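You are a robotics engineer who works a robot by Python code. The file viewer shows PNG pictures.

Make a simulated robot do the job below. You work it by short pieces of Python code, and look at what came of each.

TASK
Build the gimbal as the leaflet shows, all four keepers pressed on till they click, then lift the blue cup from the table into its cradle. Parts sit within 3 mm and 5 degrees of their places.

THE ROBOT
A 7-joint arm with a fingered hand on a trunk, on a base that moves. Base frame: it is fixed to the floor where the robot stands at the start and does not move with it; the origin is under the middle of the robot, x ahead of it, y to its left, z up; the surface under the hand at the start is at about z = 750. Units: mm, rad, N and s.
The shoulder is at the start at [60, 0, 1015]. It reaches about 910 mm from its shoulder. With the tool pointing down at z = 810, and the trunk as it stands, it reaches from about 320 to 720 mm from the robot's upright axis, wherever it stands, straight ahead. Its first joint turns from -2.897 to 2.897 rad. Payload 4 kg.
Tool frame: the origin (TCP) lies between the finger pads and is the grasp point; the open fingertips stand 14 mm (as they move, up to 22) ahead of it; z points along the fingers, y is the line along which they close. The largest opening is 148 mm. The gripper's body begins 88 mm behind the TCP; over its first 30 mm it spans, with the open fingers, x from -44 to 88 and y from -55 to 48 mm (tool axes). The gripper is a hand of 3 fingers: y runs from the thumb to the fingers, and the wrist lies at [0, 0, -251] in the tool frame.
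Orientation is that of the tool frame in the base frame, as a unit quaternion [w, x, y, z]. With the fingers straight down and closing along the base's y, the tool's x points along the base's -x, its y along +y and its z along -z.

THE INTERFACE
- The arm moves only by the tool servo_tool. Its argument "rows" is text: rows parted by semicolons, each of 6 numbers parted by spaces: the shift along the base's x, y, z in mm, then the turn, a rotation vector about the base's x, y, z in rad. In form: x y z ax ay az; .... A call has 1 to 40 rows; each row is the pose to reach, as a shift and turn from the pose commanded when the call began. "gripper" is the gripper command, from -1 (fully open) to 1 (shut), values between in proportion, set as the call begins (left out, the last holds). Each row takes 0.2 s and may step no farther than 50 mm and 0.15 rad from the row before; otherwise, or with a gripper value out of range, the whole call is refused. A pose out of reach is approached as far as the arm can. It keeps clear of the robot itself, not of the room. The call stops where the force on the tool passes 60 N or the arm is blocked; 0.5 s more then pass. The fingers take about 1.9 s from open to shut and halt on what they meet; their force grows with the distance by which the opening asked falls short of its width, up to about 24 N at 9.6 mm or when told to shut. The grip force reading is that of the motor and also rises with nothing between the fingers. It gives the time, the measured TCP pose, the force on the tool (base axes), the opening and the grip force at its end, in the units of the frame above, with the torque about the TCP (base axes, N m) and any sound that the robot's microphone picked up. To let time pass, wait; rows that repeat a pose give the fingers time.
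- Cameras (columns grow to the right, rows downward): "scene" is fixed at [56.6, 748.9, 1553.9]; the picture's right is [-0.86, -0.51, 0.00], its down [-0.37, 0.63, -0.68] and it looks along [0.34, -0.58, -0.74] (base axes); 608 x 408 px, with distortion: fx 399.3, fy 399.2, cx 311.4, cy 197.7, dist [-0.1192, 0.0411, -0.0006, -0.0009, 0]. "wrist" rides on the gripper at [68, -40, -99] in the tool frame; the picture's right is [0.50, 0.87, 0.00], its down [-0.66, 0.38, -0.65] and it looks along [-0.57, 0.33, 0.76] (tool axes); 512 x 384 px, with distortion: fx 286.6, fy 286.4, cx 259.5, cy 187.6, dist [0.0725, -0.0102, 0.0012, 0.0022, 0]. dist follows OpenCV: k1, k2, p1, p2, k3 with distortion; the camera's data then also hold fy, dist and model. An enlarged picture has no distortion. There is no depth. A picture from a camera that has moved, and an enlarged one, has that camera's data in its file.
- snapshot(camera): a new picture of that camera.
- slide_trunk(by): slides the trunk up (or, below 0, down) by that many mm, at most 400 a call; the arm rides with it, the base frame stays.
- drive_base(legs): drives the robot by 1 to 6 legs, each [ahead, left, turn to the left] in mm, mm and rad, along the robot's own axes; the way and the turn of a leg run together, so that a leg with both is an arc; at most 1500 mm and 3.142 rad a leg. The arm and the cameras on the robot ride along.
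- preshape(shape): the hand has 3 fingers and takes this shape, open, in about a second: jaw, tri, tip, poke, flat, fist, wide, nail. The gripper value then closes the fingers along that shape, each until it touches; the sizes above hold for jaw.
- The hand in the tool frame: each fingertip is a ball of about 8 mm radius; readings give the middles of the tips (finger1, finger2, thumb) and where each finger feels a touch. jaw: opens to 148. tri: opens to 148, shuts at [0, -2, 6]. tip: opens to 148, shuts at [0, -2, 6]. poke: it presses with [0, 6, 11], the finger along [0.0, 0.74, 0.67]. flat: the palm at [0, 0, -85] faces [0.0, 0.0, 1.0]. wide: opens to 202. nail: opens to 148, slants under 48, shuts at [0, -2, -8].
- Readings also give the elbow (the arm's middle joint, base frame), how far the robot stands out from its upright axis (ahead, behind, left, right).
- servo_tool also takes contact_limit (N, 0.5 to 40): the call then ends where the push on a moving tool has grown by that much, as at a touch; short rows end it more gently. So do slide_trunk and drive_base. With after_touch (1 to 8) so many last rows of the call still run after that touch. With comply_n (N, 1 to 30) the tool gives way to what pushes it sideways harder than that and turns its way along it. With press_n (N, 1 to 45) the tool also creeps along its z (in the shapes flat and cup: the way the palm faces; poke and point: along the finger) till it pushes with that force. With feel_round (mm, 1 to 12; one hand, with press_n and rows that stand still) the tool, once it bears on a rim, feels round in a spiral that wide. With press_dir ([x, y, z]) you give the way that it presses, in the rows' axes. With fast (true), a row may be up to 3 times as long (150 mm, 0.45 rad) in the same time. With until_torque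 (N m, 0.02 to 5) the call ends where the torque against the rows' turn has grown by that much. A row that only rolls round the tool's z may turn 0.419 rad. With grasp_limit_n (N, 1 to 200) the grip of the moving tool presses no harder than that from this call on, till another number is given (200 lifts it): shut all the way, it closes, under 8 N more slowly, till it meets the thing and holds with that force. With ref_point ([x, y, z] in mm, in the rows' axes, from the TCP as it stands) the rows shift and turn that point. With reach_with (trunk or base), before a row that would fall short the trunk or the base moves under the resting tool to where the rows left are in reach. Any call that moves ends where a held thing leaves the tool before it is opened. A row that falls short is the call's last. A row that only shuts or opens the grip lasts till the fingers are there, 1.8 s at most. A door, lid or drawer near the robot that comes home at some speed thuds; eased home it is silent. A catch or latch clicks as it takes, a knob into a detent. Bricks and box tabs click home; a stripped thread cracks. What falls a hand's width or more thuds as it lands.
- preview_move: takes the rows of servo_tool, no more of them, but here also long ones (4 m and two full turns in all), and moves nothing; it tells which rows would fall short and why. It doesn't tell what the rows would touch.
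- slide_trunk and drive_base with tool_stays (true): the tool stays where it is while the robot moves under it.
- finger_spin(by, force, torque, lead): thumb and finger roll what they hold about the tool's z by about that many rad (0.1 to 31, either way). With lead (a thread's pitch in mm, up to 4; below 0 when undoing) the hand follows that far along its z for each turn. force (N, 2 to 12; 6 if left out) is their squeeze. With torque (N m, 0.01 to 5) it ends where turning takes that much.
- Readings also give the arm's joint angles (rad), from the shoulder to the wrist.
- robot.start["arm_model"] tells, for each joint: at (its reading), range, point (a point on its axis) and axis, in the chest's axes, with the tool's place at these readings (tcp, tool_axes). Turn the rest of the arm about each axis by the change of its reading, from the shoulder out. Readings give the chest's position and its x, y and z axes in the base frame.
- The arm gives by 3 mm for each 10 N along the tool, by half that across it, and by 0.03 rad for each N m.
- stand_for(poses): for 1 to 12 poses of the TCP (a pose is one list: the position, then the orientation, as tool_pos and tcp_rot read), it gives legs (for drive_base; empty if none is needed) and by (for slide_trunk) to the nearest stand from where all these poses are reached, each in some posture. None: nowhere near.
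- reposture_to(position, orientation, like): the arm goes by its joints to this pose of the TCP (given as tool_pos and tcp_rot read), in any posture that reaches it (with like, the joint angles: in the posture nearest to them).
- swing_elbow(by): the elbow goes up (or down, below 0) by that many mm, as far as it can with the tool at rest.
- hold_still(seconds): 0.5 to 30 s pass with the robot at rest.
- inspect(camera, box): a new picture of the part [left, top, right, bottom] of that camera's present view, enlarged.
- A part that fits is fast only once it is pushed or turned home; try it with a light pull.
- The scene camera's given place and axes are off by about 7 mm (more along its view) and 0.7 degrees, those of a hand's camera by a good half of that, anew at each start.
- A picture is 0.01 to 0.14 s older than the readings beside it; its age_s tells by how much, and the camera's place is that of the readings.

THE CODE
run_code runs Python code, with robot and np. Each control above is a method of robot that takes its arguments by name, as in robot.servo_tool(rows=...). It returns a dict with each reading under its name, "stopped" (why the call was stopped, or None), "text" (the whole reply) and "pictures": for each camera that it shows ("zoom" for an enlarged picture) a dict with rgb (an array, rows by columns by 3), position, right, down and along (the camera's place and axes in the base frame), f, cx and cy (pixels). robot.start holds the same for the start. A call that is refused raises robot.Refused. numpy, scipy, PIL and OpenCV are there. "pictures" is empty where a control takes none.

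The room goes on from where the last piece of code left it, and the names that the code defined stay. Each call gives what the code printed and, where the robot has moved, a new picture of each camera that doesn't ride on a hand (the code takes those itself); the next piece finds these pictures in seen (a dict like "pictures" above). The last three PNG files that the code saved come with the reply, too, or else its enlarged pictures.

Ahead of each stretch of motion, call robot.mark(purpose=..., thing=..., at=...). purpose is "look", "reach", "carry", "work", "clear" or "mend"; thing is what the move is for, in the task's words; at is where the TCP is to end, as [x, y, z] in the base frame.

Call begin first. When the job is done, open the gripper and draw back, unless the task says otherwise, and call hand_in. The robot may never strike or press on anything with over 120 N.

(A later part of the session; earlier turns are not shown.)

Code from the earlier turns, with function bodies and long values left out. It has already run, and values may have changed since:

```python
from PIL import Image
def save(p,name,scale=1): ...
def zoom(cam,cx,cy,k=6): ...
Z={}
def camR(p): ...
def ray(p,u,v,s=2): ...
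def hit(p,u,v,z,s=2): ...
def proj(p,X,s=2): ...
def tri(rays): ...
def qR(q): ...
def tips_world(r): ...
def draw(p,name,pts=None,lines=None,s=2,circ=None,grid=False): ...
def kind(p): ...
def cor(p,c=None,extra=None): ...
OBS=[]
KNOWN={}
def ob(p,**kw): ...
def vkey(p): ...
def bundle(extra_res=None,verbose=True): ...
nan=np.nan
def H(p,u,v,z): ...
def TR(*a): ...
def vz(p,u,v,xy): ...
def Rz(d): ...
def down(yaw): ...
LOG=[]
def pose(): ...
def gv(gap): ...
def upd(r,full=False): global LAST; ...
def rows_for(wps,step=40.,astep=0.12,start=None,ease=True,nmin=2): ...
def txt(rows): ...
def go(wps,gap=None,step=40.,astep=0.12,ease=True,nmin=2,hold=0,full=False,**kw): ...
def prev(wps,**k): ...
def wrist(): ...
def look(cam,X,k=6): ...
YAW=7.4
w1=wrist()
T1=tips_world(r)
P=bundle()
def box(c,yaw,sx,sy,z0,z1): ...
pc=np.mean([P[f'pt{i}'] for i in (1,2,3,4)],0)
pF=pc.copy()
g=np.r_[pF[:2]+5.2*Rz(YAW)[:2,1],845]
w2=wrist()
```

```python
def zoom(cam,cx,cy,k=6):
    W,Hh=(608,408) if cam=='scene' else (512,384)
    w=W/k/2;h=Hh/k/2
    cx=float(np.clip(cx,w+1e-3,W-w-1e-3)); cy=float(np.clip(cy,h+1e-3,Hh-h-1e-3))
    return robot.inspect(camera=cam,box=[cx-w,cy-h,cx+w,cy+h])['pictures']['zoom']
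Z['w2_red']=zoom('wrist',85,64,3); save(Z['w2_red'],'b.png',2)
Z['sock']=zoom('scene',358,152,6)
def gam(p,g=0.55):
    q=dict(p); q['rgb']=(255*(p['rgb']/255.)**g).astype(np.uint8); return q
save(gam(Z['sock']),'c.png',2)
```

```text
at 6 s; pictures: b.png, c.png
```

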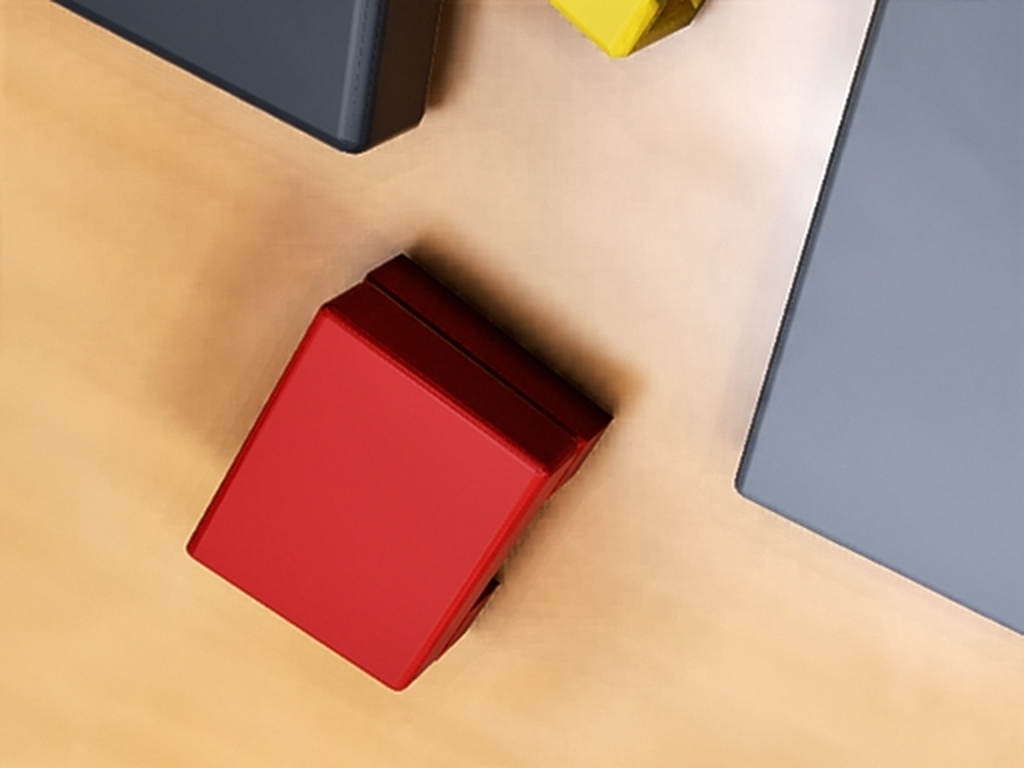

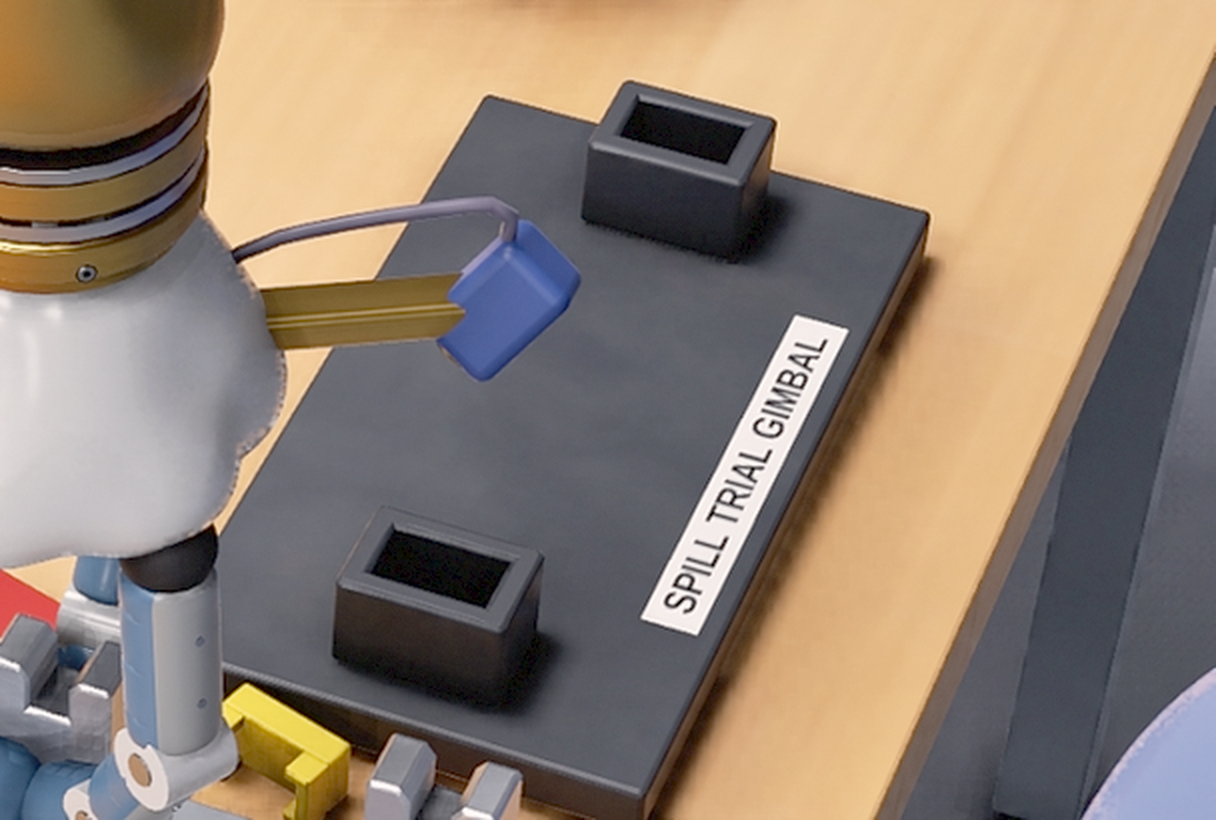

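```python
ob(Z['w2_red'],red1a=(400,691,3),red1b=(186,550,3),red1c=(325,304,3),baseFL=(356,151,4),matB=(738,489,3))
ob(Z['w2_post'],hF=(689,337,3),hF2=(467,207,3))
OBS[:]=[o for o in OBS if o[3]!='red2b']
ob(w2,red2a=(846,180),gp1=(785,611))
P=bundle()
for n in ['baseFL','hF','hF2','matA','matB','red1a','red2a']: print(n,P[n])
sB=np.array([H(Z['sock'],u,v,787) for u,v in [(637,96),(752,125),(728,166),(616,135)]]); sA=np.array([H(Z['sock'],u,v,787) for u,v in [(391,524),(513,560),(487,610),(364,571)]])
print(sA,sB,sA.mean(0),sB.mean(0)); d=sA.mean(0)-sB.mean(0); print(np.linalg.norm(d),np.degrees(np.arctan2(-d[0],d[1])))
tB=np.r_[sB.mean(0)[:2]+5.4*Rz(YAW)[:2,1],892]
p,R=pose()
robot.mark(purpose='carry',thing='first post',at=[float(tB[0]),float(tB[1]),850.])
go([(p+[0,0,25],None),(p+[0,-25,62],None),(tB+[0,40,14],down(YAW)),(tB,None)],step=32,full=True)
w3=wrist(); save(gam(w3),'a.png',2)
Z['s3']=look('scene',tB-[0,0,60],6); save(gam(Z['s3']),'b.png',2)
Z['w3']=look('wrist',np.r_[sB.mean(0)[:2],795],4); save(gam(Z['w3']),'c.png',2)
```

```text
cost 19.63774596135748 n 159
scene [-4.41  1.46  7.19] [-0.86 -0.41 -0.16] sd [3.62 3.58 4.43] [0.22 0.22 0.27]
wrist [-3.34  0.83  1.82] [-0.31 -0.03  0.06] sd [1.47 1.1  1.19] [0.19 0.22 0.24]
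baseFL [453.    50.83 764.46]
hF [395.64 166.57 770.61]
hF2 [398.88 141.54 771.34]
matA [416.76 492.03 754.79]
matB [466.14  89.33 757.43]
red1a [505.96  69.1  765.13]
red2a [353.95 232.58 773.36]
[[414.34   7.74 787.  ]
 [384.14   4.07 787.  ]
 [381.66  22.02 787.  ]
 [412.21  25.02 787.  ]] [[ 435.77 -166.41  787.  ]
 [ 405.27 -170.67  787.  ]
 [ 403.42 -152.58  787.  ]
 [ 433.34 -149.35  787.  ]] [398.09  14.71 787.  ] [ 419.45 -159.75  787.  ]
175.7673059529407 6.980795002989169
t: 7.4
tool_pos: [414.7, 110.8, 909.2]
tcp_rot: [0.0, -0.068, 0.998, 0.003]
contact_force: [-0.1, -1.2, 0.2]
moment: [0.0, 0.02, 0.01]
finger_gap: 4.8
finger_force: 0.0
shape: jaw
fingertips: [[8.6, 4.2, 6.3], [-7.5, 3.5, 6.3], [-0.9, -11.2, 6.0]]
joint angles: [-0.361, 0.188, -0.07, 2.075, 0.026, 0.876, -1.431]
elbow: [155.4, 33.5, 1342.6]
joints allow a turn about the tool's z of: [5.411, -1.571]
trunk travel left (down, up): [-450.0, 140.0]
robot x, y, heading: [-0.7, 0.4, 0.0]
stands out: [467.0, 285.0, 327.0, 261.0]
chest position: [0.5, -0.6, 1014.9]
chest axes: [[1.0, 0.0, 0.0], [0.0, 1.0, 0.0], [0.0, 0.0, 1.0]]
stopped in row 6: the held thing left the tool; the commanded pose is now the measured one
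at 7 s; pictures: scene, a.png, b.png, c.png
```

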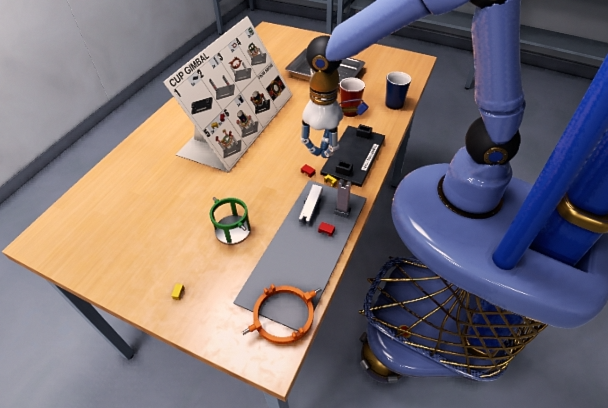

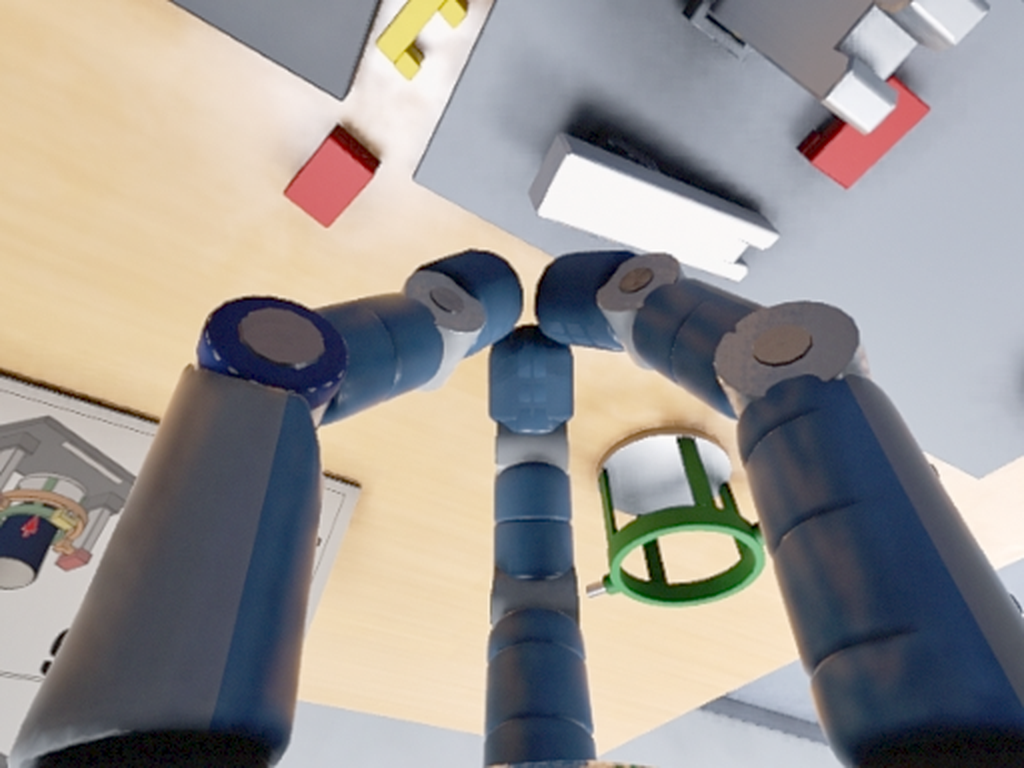

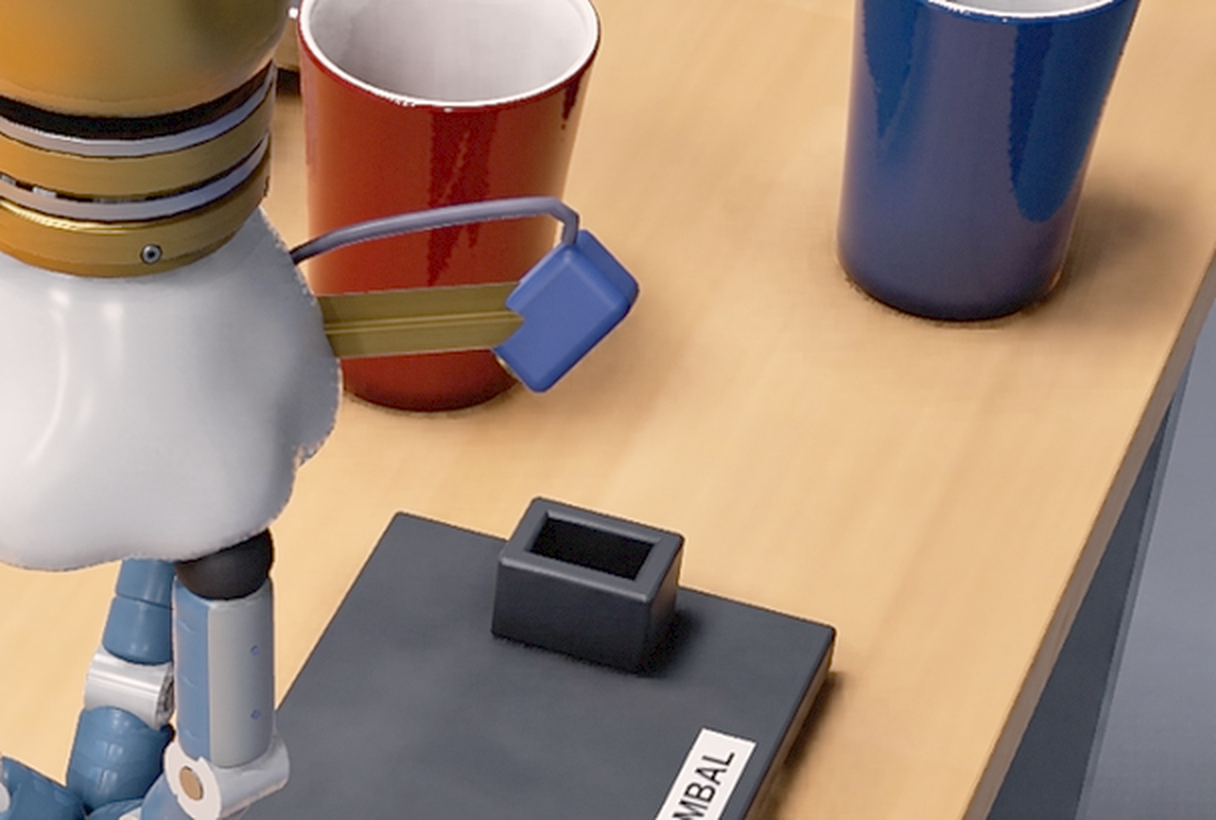

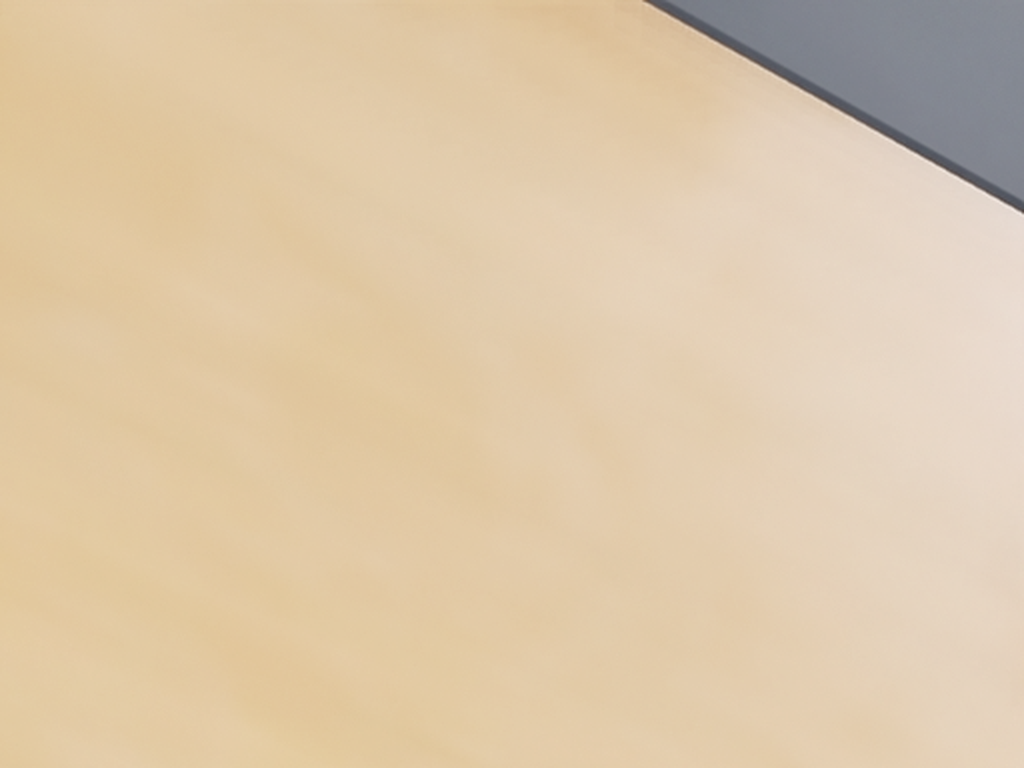

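```python
Z['s4']=zoom('scene',318,203,6); save(gam(Z['s4'],0.8),'a.png',2)
Z['w4']=zoom('wrist',328,95,3); save(gam(Z['w4'],0.7),'b.png',2)
Z['w4y']=zoom('wrist',190,55,3.5); save(Z['w4y'],'c.png',2)
print(LOG[-1])
```

```text
{'stopped': 'stopped in row 6: the held thing left the tool; the commanded pose is now the measured one', 'text': "t: 7.4\ntool_pos: [414.7, 110.8, 909.2]\ntcp_rot: [0.0, -0.068, 0.998, 0.003]\ncontact_force: [-0.1, -1.2, 0.2]\nmoment: [0.0, 0.02, 0.01]\nfinger_gap: 4.8\nfinger_force: 0.0\nshape: jaw\nfingertips: [[8.6, 4.2, 6.3], [-7.5, 3.5, 6.3], [-0.9, -11.2, 6.0]]\njoint angles: [-0.361, 0.188, -0.07, 2.075, 0.026, 0.876, -1.431]\nelbow: [155.4, 33.5, 1342.6]\njoints allow a turn about the tool's z of: [5.411, -1.571]\ntrunk travel left (down, up): [-450.0, 140.0]\nrobot x, y, heading: [-0.7, 0.4, 0.0]\nstands out: [467.0, 285.0, 327.0, 261.0]\nchest position: [0.5, -0.6, 1014.9]\nchest axes: [[1.0, 0.0, 0.0], [0.0, 1.0, 0.0], [0.0, 0.0, 1.0]]\nstopped in row 6: the held thing left the tool; the commanded pose is now the measured one", 't': 7.4, 'tool_pos': [414.7, 110.8, 909.2], 'tcp_rot': [0.0, -0.068, 0.998, 0.003], 'contact_force': [-0.1, -1.2, 0.2], 'moment': [0.0, 0.02, 0.01], 'finger_gap': 4.8, 'finger_force': 0.0, 'shape': 'jaw', 'fingertips': [[8.6, 4.2, 6.3], [-7.5, 3.5, 6.3], [-0.9, -11.2, 6.0]], 'joint angles': [-0.361, 0.188, -0.07, 2.075, 0.026, 0.876, -1.431], 'elbow': [155.4, 33.5, 1342.6], "joints allow a turn about the tool's z of": [5.411, -1.571], 'trunk travel left (down, up)': [-450.0, 140.0], 'robot x, y, heading': [-0.7, 0.4, 0.0], 'stands out': [467.0, 285.0, 327.0, 261.0], 'chest position': [0.5, -0.6, 1014.9], 'chest axes': [[1.0, 0.0, 0.0], [0.0, 1.0, 0.0], [0.0, 0.0, 1.0]], 'stopped in row 6': 'the held thing left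 the tool; the commanded pose is now the measured one'}
at 7 s; pictures: a.png, b.png, c.png
```

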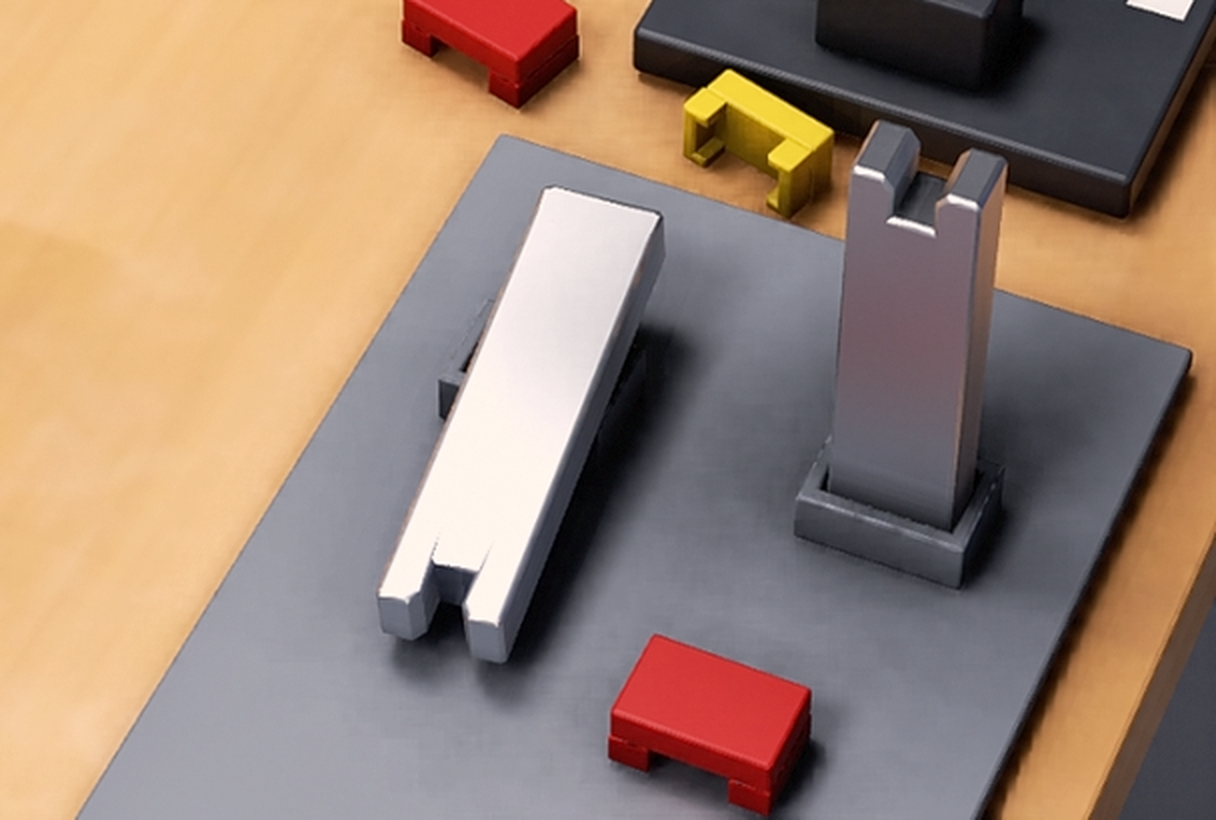

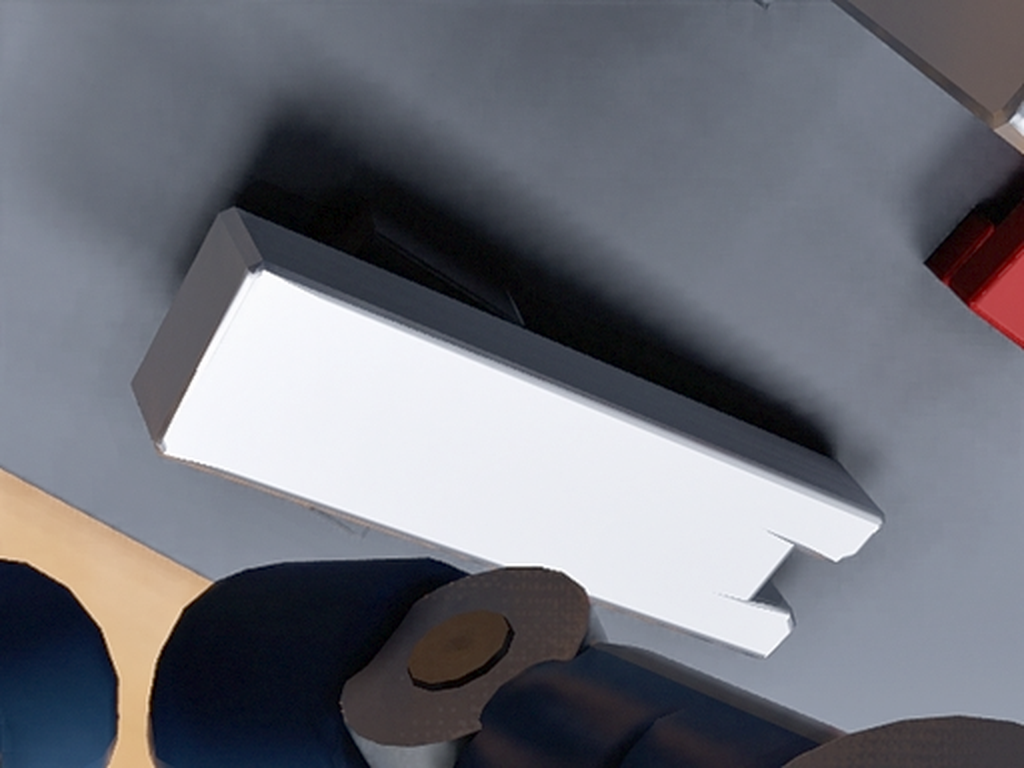

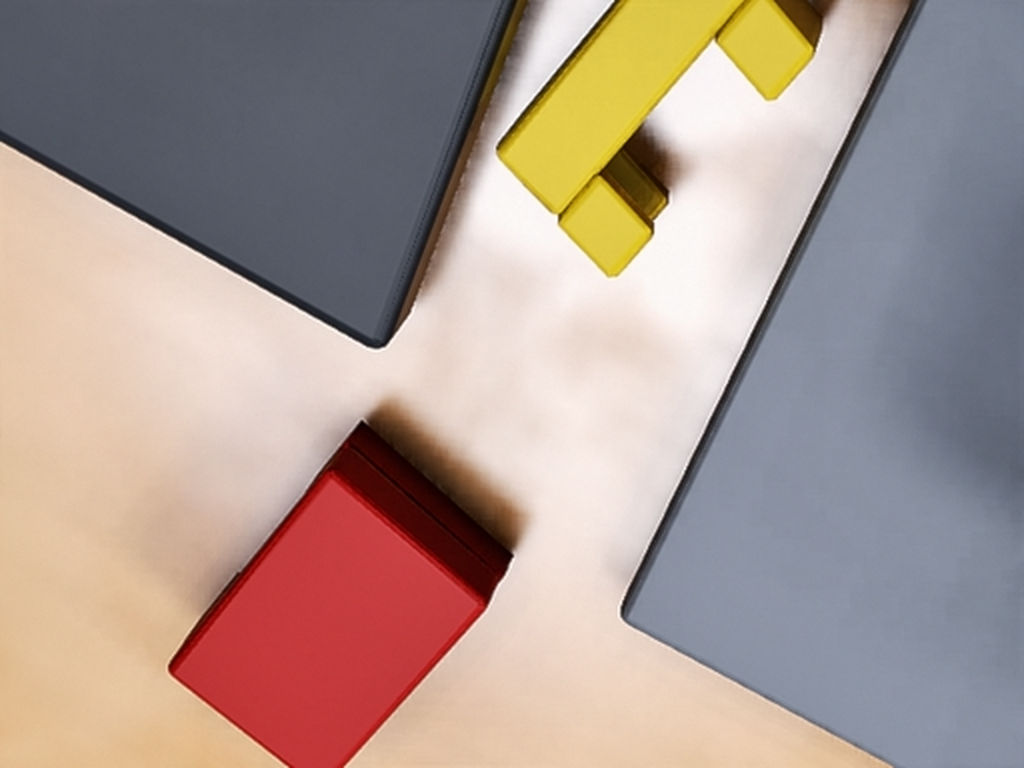

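```python
rg=[l for l in LOG if l['t']==5.8][0]; Tg=tips_world(rg)
tch=np.array(rg['tool_pos'])+np.array(rg['touch'])@qR(rg['tcp_rot']).T
def crop(name,b,k=2):
    im=Image.open(name).crop(b); im.resize((im.width*k,im.height*k),Image.LANCZOS).save(name)
draw(cor(gam(Z['h2'])),'a.png',np.vstack([Tg,tch]),circ=[(t,8) for t in Tg],lines=box(pF,YAW,28,16,765,869),s=4); crop('a.png',(640,300,1700,1200),1)
draw(cor(gam(w2,0.45)),'b.png',np.vstack([Tg,tch]),circ=[(t,8) for t in Tg],lines=box(pF,YAW,28,16,765,869),s=6); crop('b.png',(1000,600,2200,1500),1)
A=[TR((Z['s4'],660,214),(Z['w4'],262,268)),TR((Z['s4'],543,190),(Z['w4'],163,450)),TR((Z['s4'],501,624),(Z['w4'],881,521)),TR((Z['s4'],379,597),(Z['w4'],767,655))]
for a in A: print(a)
```

```text
(array([406.12, 123.77, 794.29]), [0.7, 0.7])
(array([432.2 , 129.48, 793.11]), [0.66, 0.66])
(array([384.17, 225.79, 775.39]), [0.15, 0.15])
(array([409.6 , 231.94, 774.35]), [0.58, 0.58])
at 7 s; pictures: a.png, b.png
```

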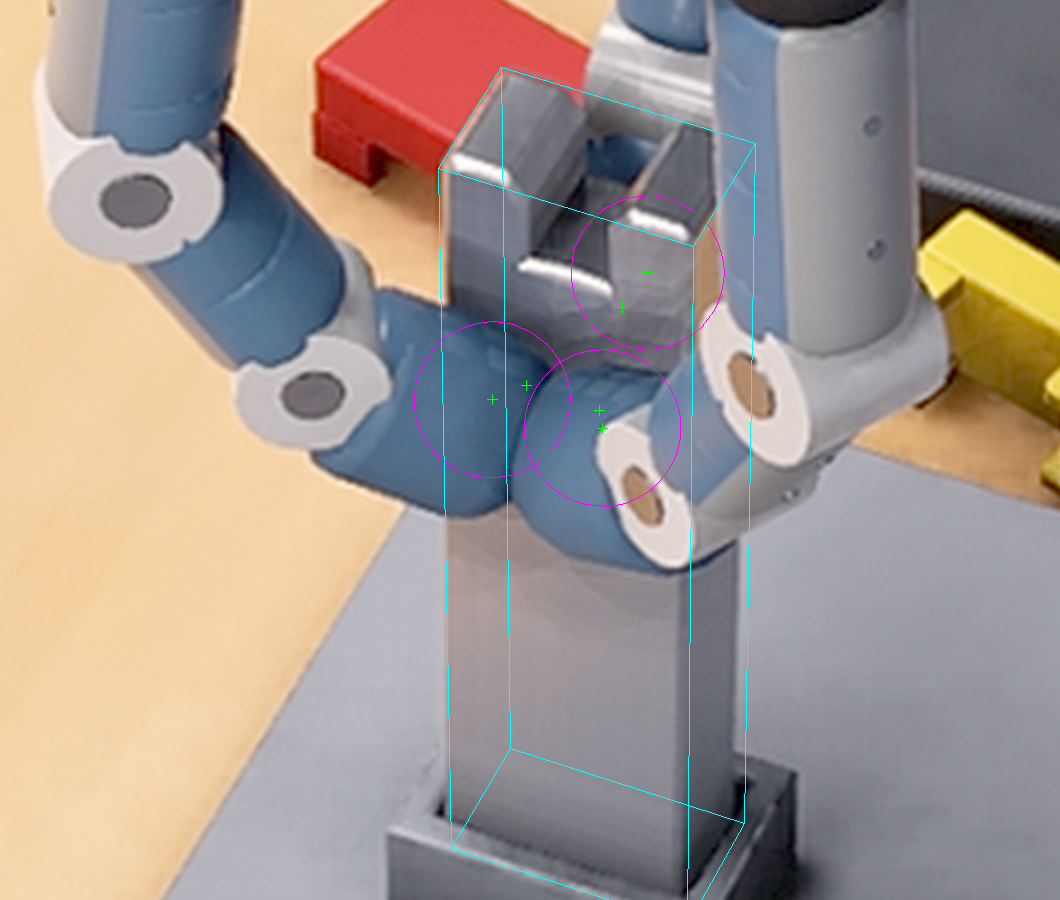

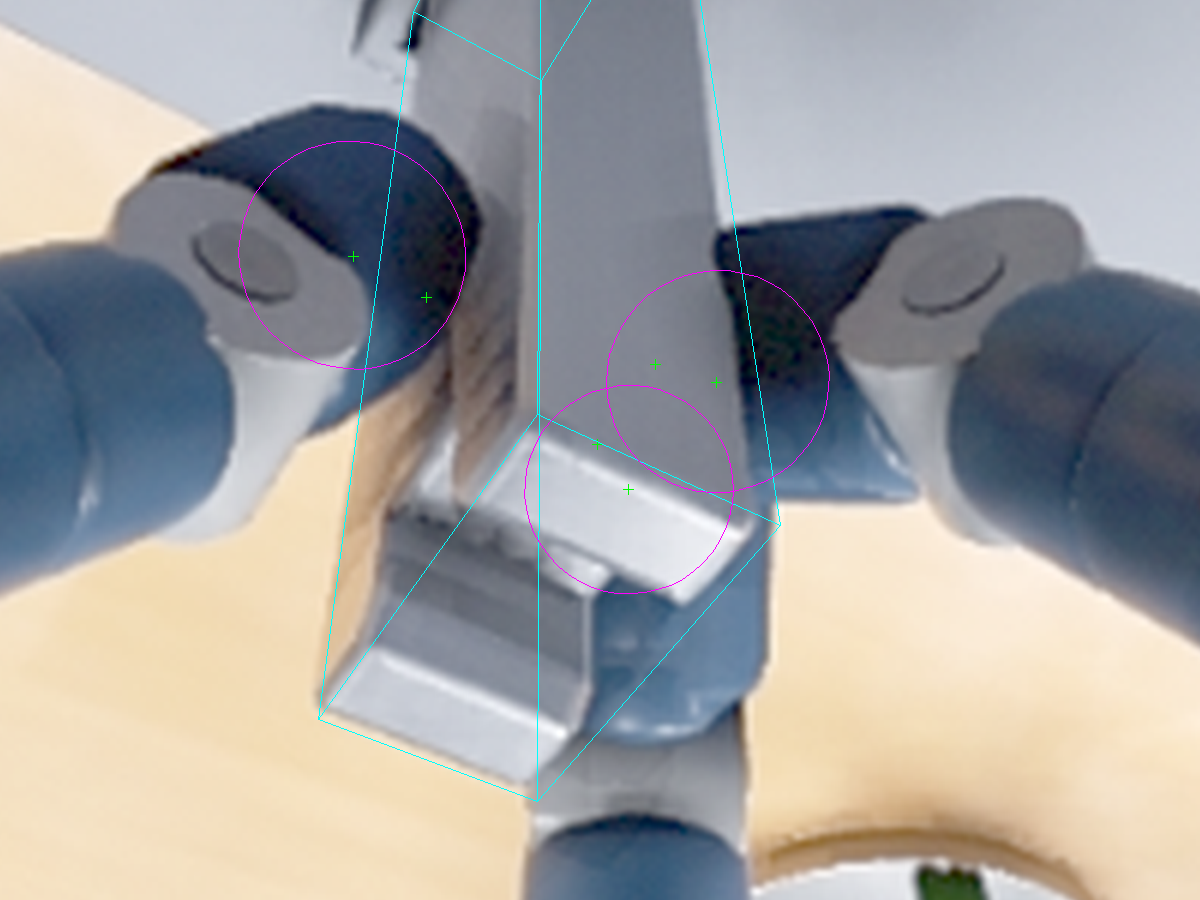

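```python
ob(Z['w4y'],matB=(624,619,3),baseFL=(378,346,4),red1b=(169,669,3),red1c=(331,471,3))
ob(Z['s4'],matB=(502,134),fp1=(660,214),fp2=(543,190),fp3=(501,624),fp4=(379,597))
ob(Z['w4'],fp1=(262,268,4),fp2=(163,450,4),fp3=(881,521,4),fp4=(767,655,4))
ob(w3,red2a=(846,187),gp2=(589,594))
KNOWN['matA']=(np.array([nan,nan,756.]),3.0)
def flat(Pn): return np.array([(Pn['matA'][2]-Pn['matB'][2])/0.5,(Pn['hF'][2]-Pn['hF2'][2])/0.5,(Pn['gp1'][2]-Pn['gp2'][2])/0.7]+[(Pn[a][2]-Pn[b][2])/0.4 for a,b in [('pt1','pt2'),('pt2','pt3'),('pt3','pt4'),('red1a','red1b'),('red1b','red1c')]])
P=bundle(flat)
for n in P: print(n,P[n])
zt=np.mean([P[f'pt{i}'][2] for i in (1,2,3,4)])
c=np.array([H(Z['s4'],u,v,zt) for u,v in [(1003,160),(978,197),(854,165),(880,122)]]); print(c,c.mean(0))
pN=c.mean(0)
Z['w4n']=look('wrist',pN,3); draw(cor(gam(Z['w4n'],0.8)),'a.png',lines=box(pN,YAW,28,16,770,zt))
draw(cor(Z['s4']),'b.png',lines=box(pN,YAW,28,16,770,zt))
```

```text
big scene pt2 [-3.61  2.07]
cost 33.81766322663346 n 197
scene [-2.11 -0.4   5.86] [-0.98 -0.56 -0.12] sd [3.35 3.11 4.21] [0.19 0.21 0.25]
wrist [-2.81  1.17  1.59] [-0.34 -0.07  0.09] sd [1.44 1.1  1.18] [0.19 0.2  0.21]
baseFL [454.01  50.22 762.63]
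fp1 [405.66 125.06 795.2 ]
fp2 [431.69 130.76 793.96]
fp3 [383.8  226.99 776.5 ]
fp4 [409.37 233.24 775.62]
gp1 [480.2  351.75 818.5 ]
gp2 [607.98 313.62 818.66]
hF [395.81 166.88 770.56]
hF2 [399.18 141.8  770.72]
matA [416.68 492.9  755.56]
matB [467.36  89.12 755.56]
pt1 [403.85 148.16 869.2 ]
pt2 [402.09 161.88 869.46]
pt3 [427.02 165.15 869.24]
pt4 [429.12 151.24 868.84]
red1a [507.07  68.81 763.95]
red1b [503.68  46.7  763.93]
red1c [469.1   51.93 763.93]
red2a [354.13 232.89 773.12]
t1 [306.29 231.68 991.05]
t2 [449.01 232.62 991.71]
t3 [377.64 109.25 990.72]
u1 [386.91 168.83 906.12]
u2 [443.83 177.39 905.93]
u3 [422.45 120.21 906.39]
y2a [551.92 526.   765.11]
y2b [538.7  519.07 762.93]
y2c [525.42 548.91 764.08]
y2d [539.07 555.28 766.48]
[[320.36 138.73 869.19]
 [319.97 150.2  869.19]
 [345.04 154.93 869.19]
 [346.22 141.85 869.19]] [332.9  146.43 869.19]
at 7 s; pictures: a.png, b.png
```

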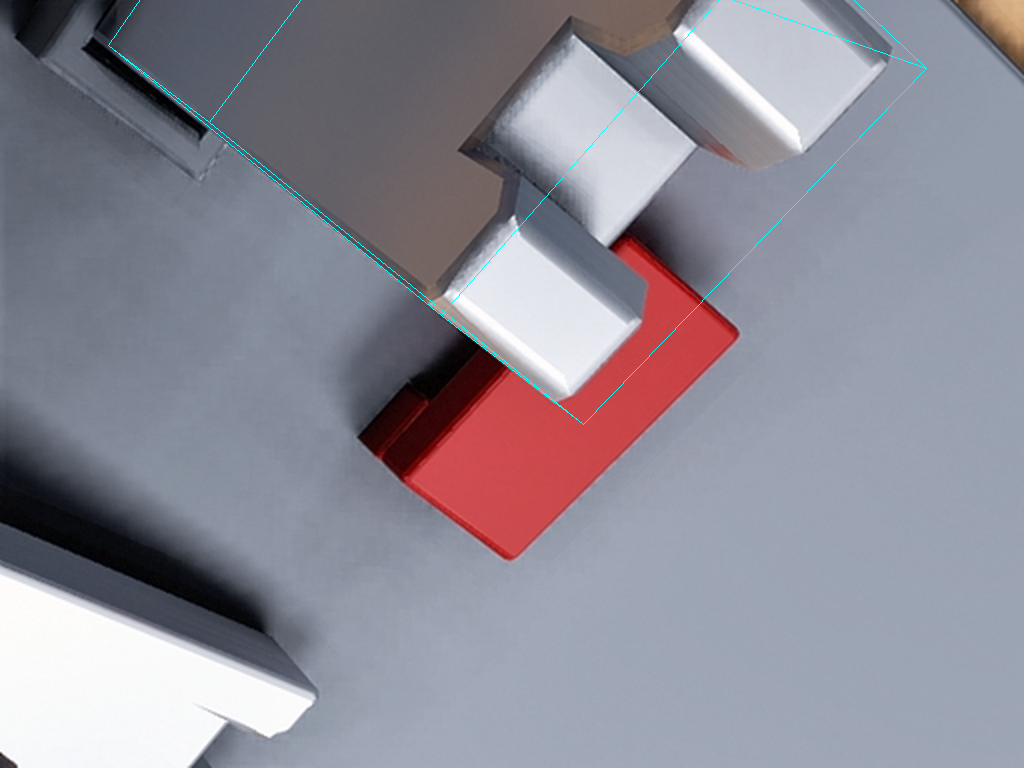

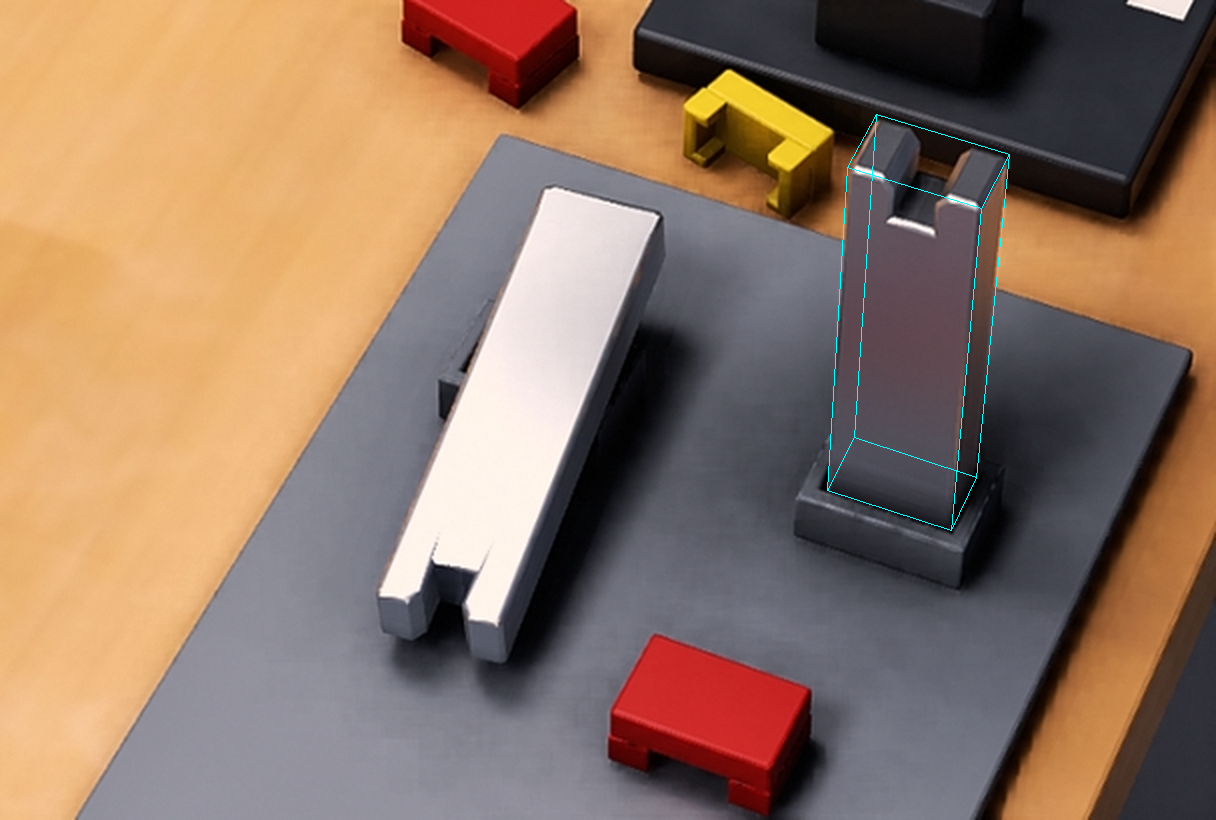

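```python
pN=np.array([332.9,145.9,869.2]); ex=Rz(YAW)[:,0]; ey=Rz(YAW)[:,1]
g=np.r_[(pN-3*ex)[:2],846]
robot.mark(purpose='reach',thing='second post (the standing one)',at=[float(x) for x in g])
go([(np.r_[g[:2],900],down(YAW-90))],gap=48,astep=0.135,full=True)
w5=wrist(); save(gam(w5,0.8),'a.png',2)
Z['w5']=look('wrist',pN-[0,0,40],2.5); draw(cor(gam(Z['w5'],0.8)),'b.png',lines=box(pN,YAW,28,16,770,zt))
```

```text
t: 10.7
tool_pos: [330.5, 145.3, 899.2]
tcp_rot: [0.003, 0.661, 0.751, 0.0]
contact_force: [0.3, -0.4, -1.2]
moment: [-0.02, 0.02, 0.01]
finger_gap: 47.2
finger_force: 0.1
shape: jaw
fingertips: [[27.8, 16.1, 5.6], [-27.4, 17.2, 5.9], [0.3, -30.9, 6.1]]
joint angles: [-0.579, 0.037, -0.084, 2.304, -0.003, 0.798, 0.372]
elbow: [104.1, 24.8, 1349.4]
joints allow a turn about the tool's z of: [2.618, -3.316]
trunk travel left (down, up): [-450.0, 140.0]
robot x, y, heading: [-0.7, 0.2, 0.0]
stands out: [386.0, 285.0, 328.0, 261.0]
chest position: [0.6, -0.5, 1014.9]
chest axes: [[1.0, 0.0, -0.0001], [0.0, 1.0, -0.0002], [0.0001, 0.0002, 1.0]]
at 11 s; pictures: scene, a.png, b.png
```

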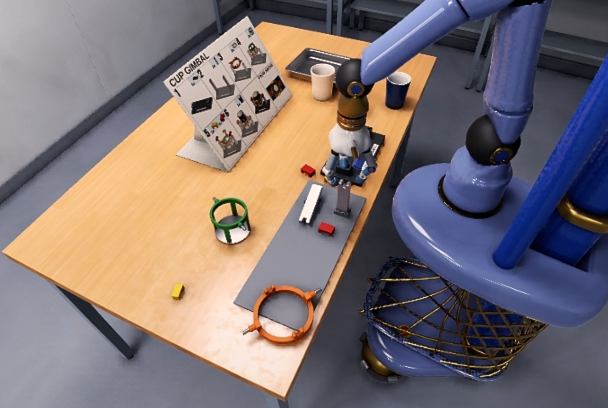

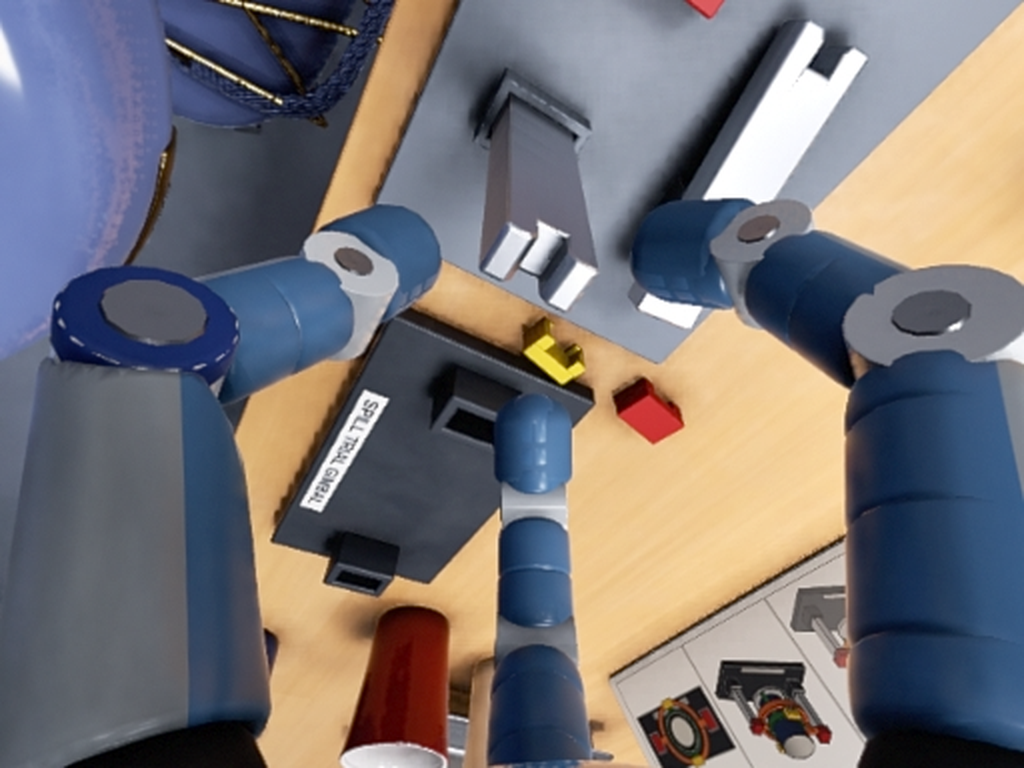

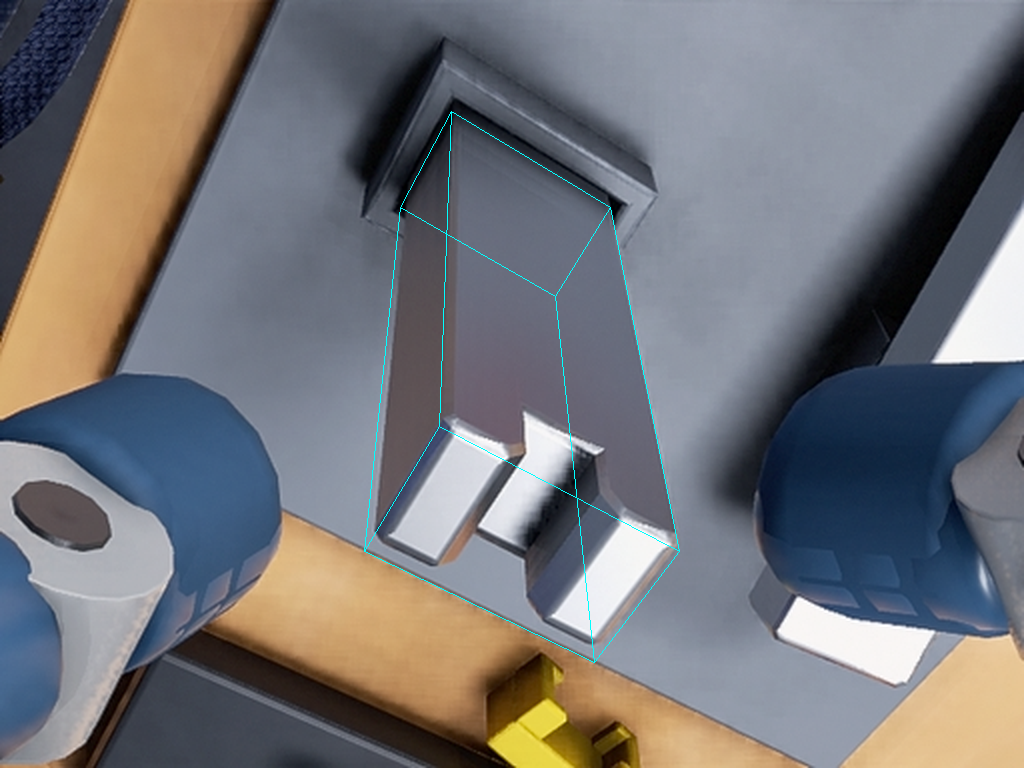

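```python
Z['w5a']=zoom('wrist',305,190,4); save(gam(Z['w5a'],0.8),'a.png',2)
Z['w5b']=zoom('wrist',185,250,3.5); save(gam(Z['w5b'],0.6),'b.png',2)
Z['w5c']=zoom('wrist',385,55,3.5); save(gam(Z['w5c'],1),'c.png',2)
```

```text
at 11 s; pictures: a.png, b.png, c.png
```

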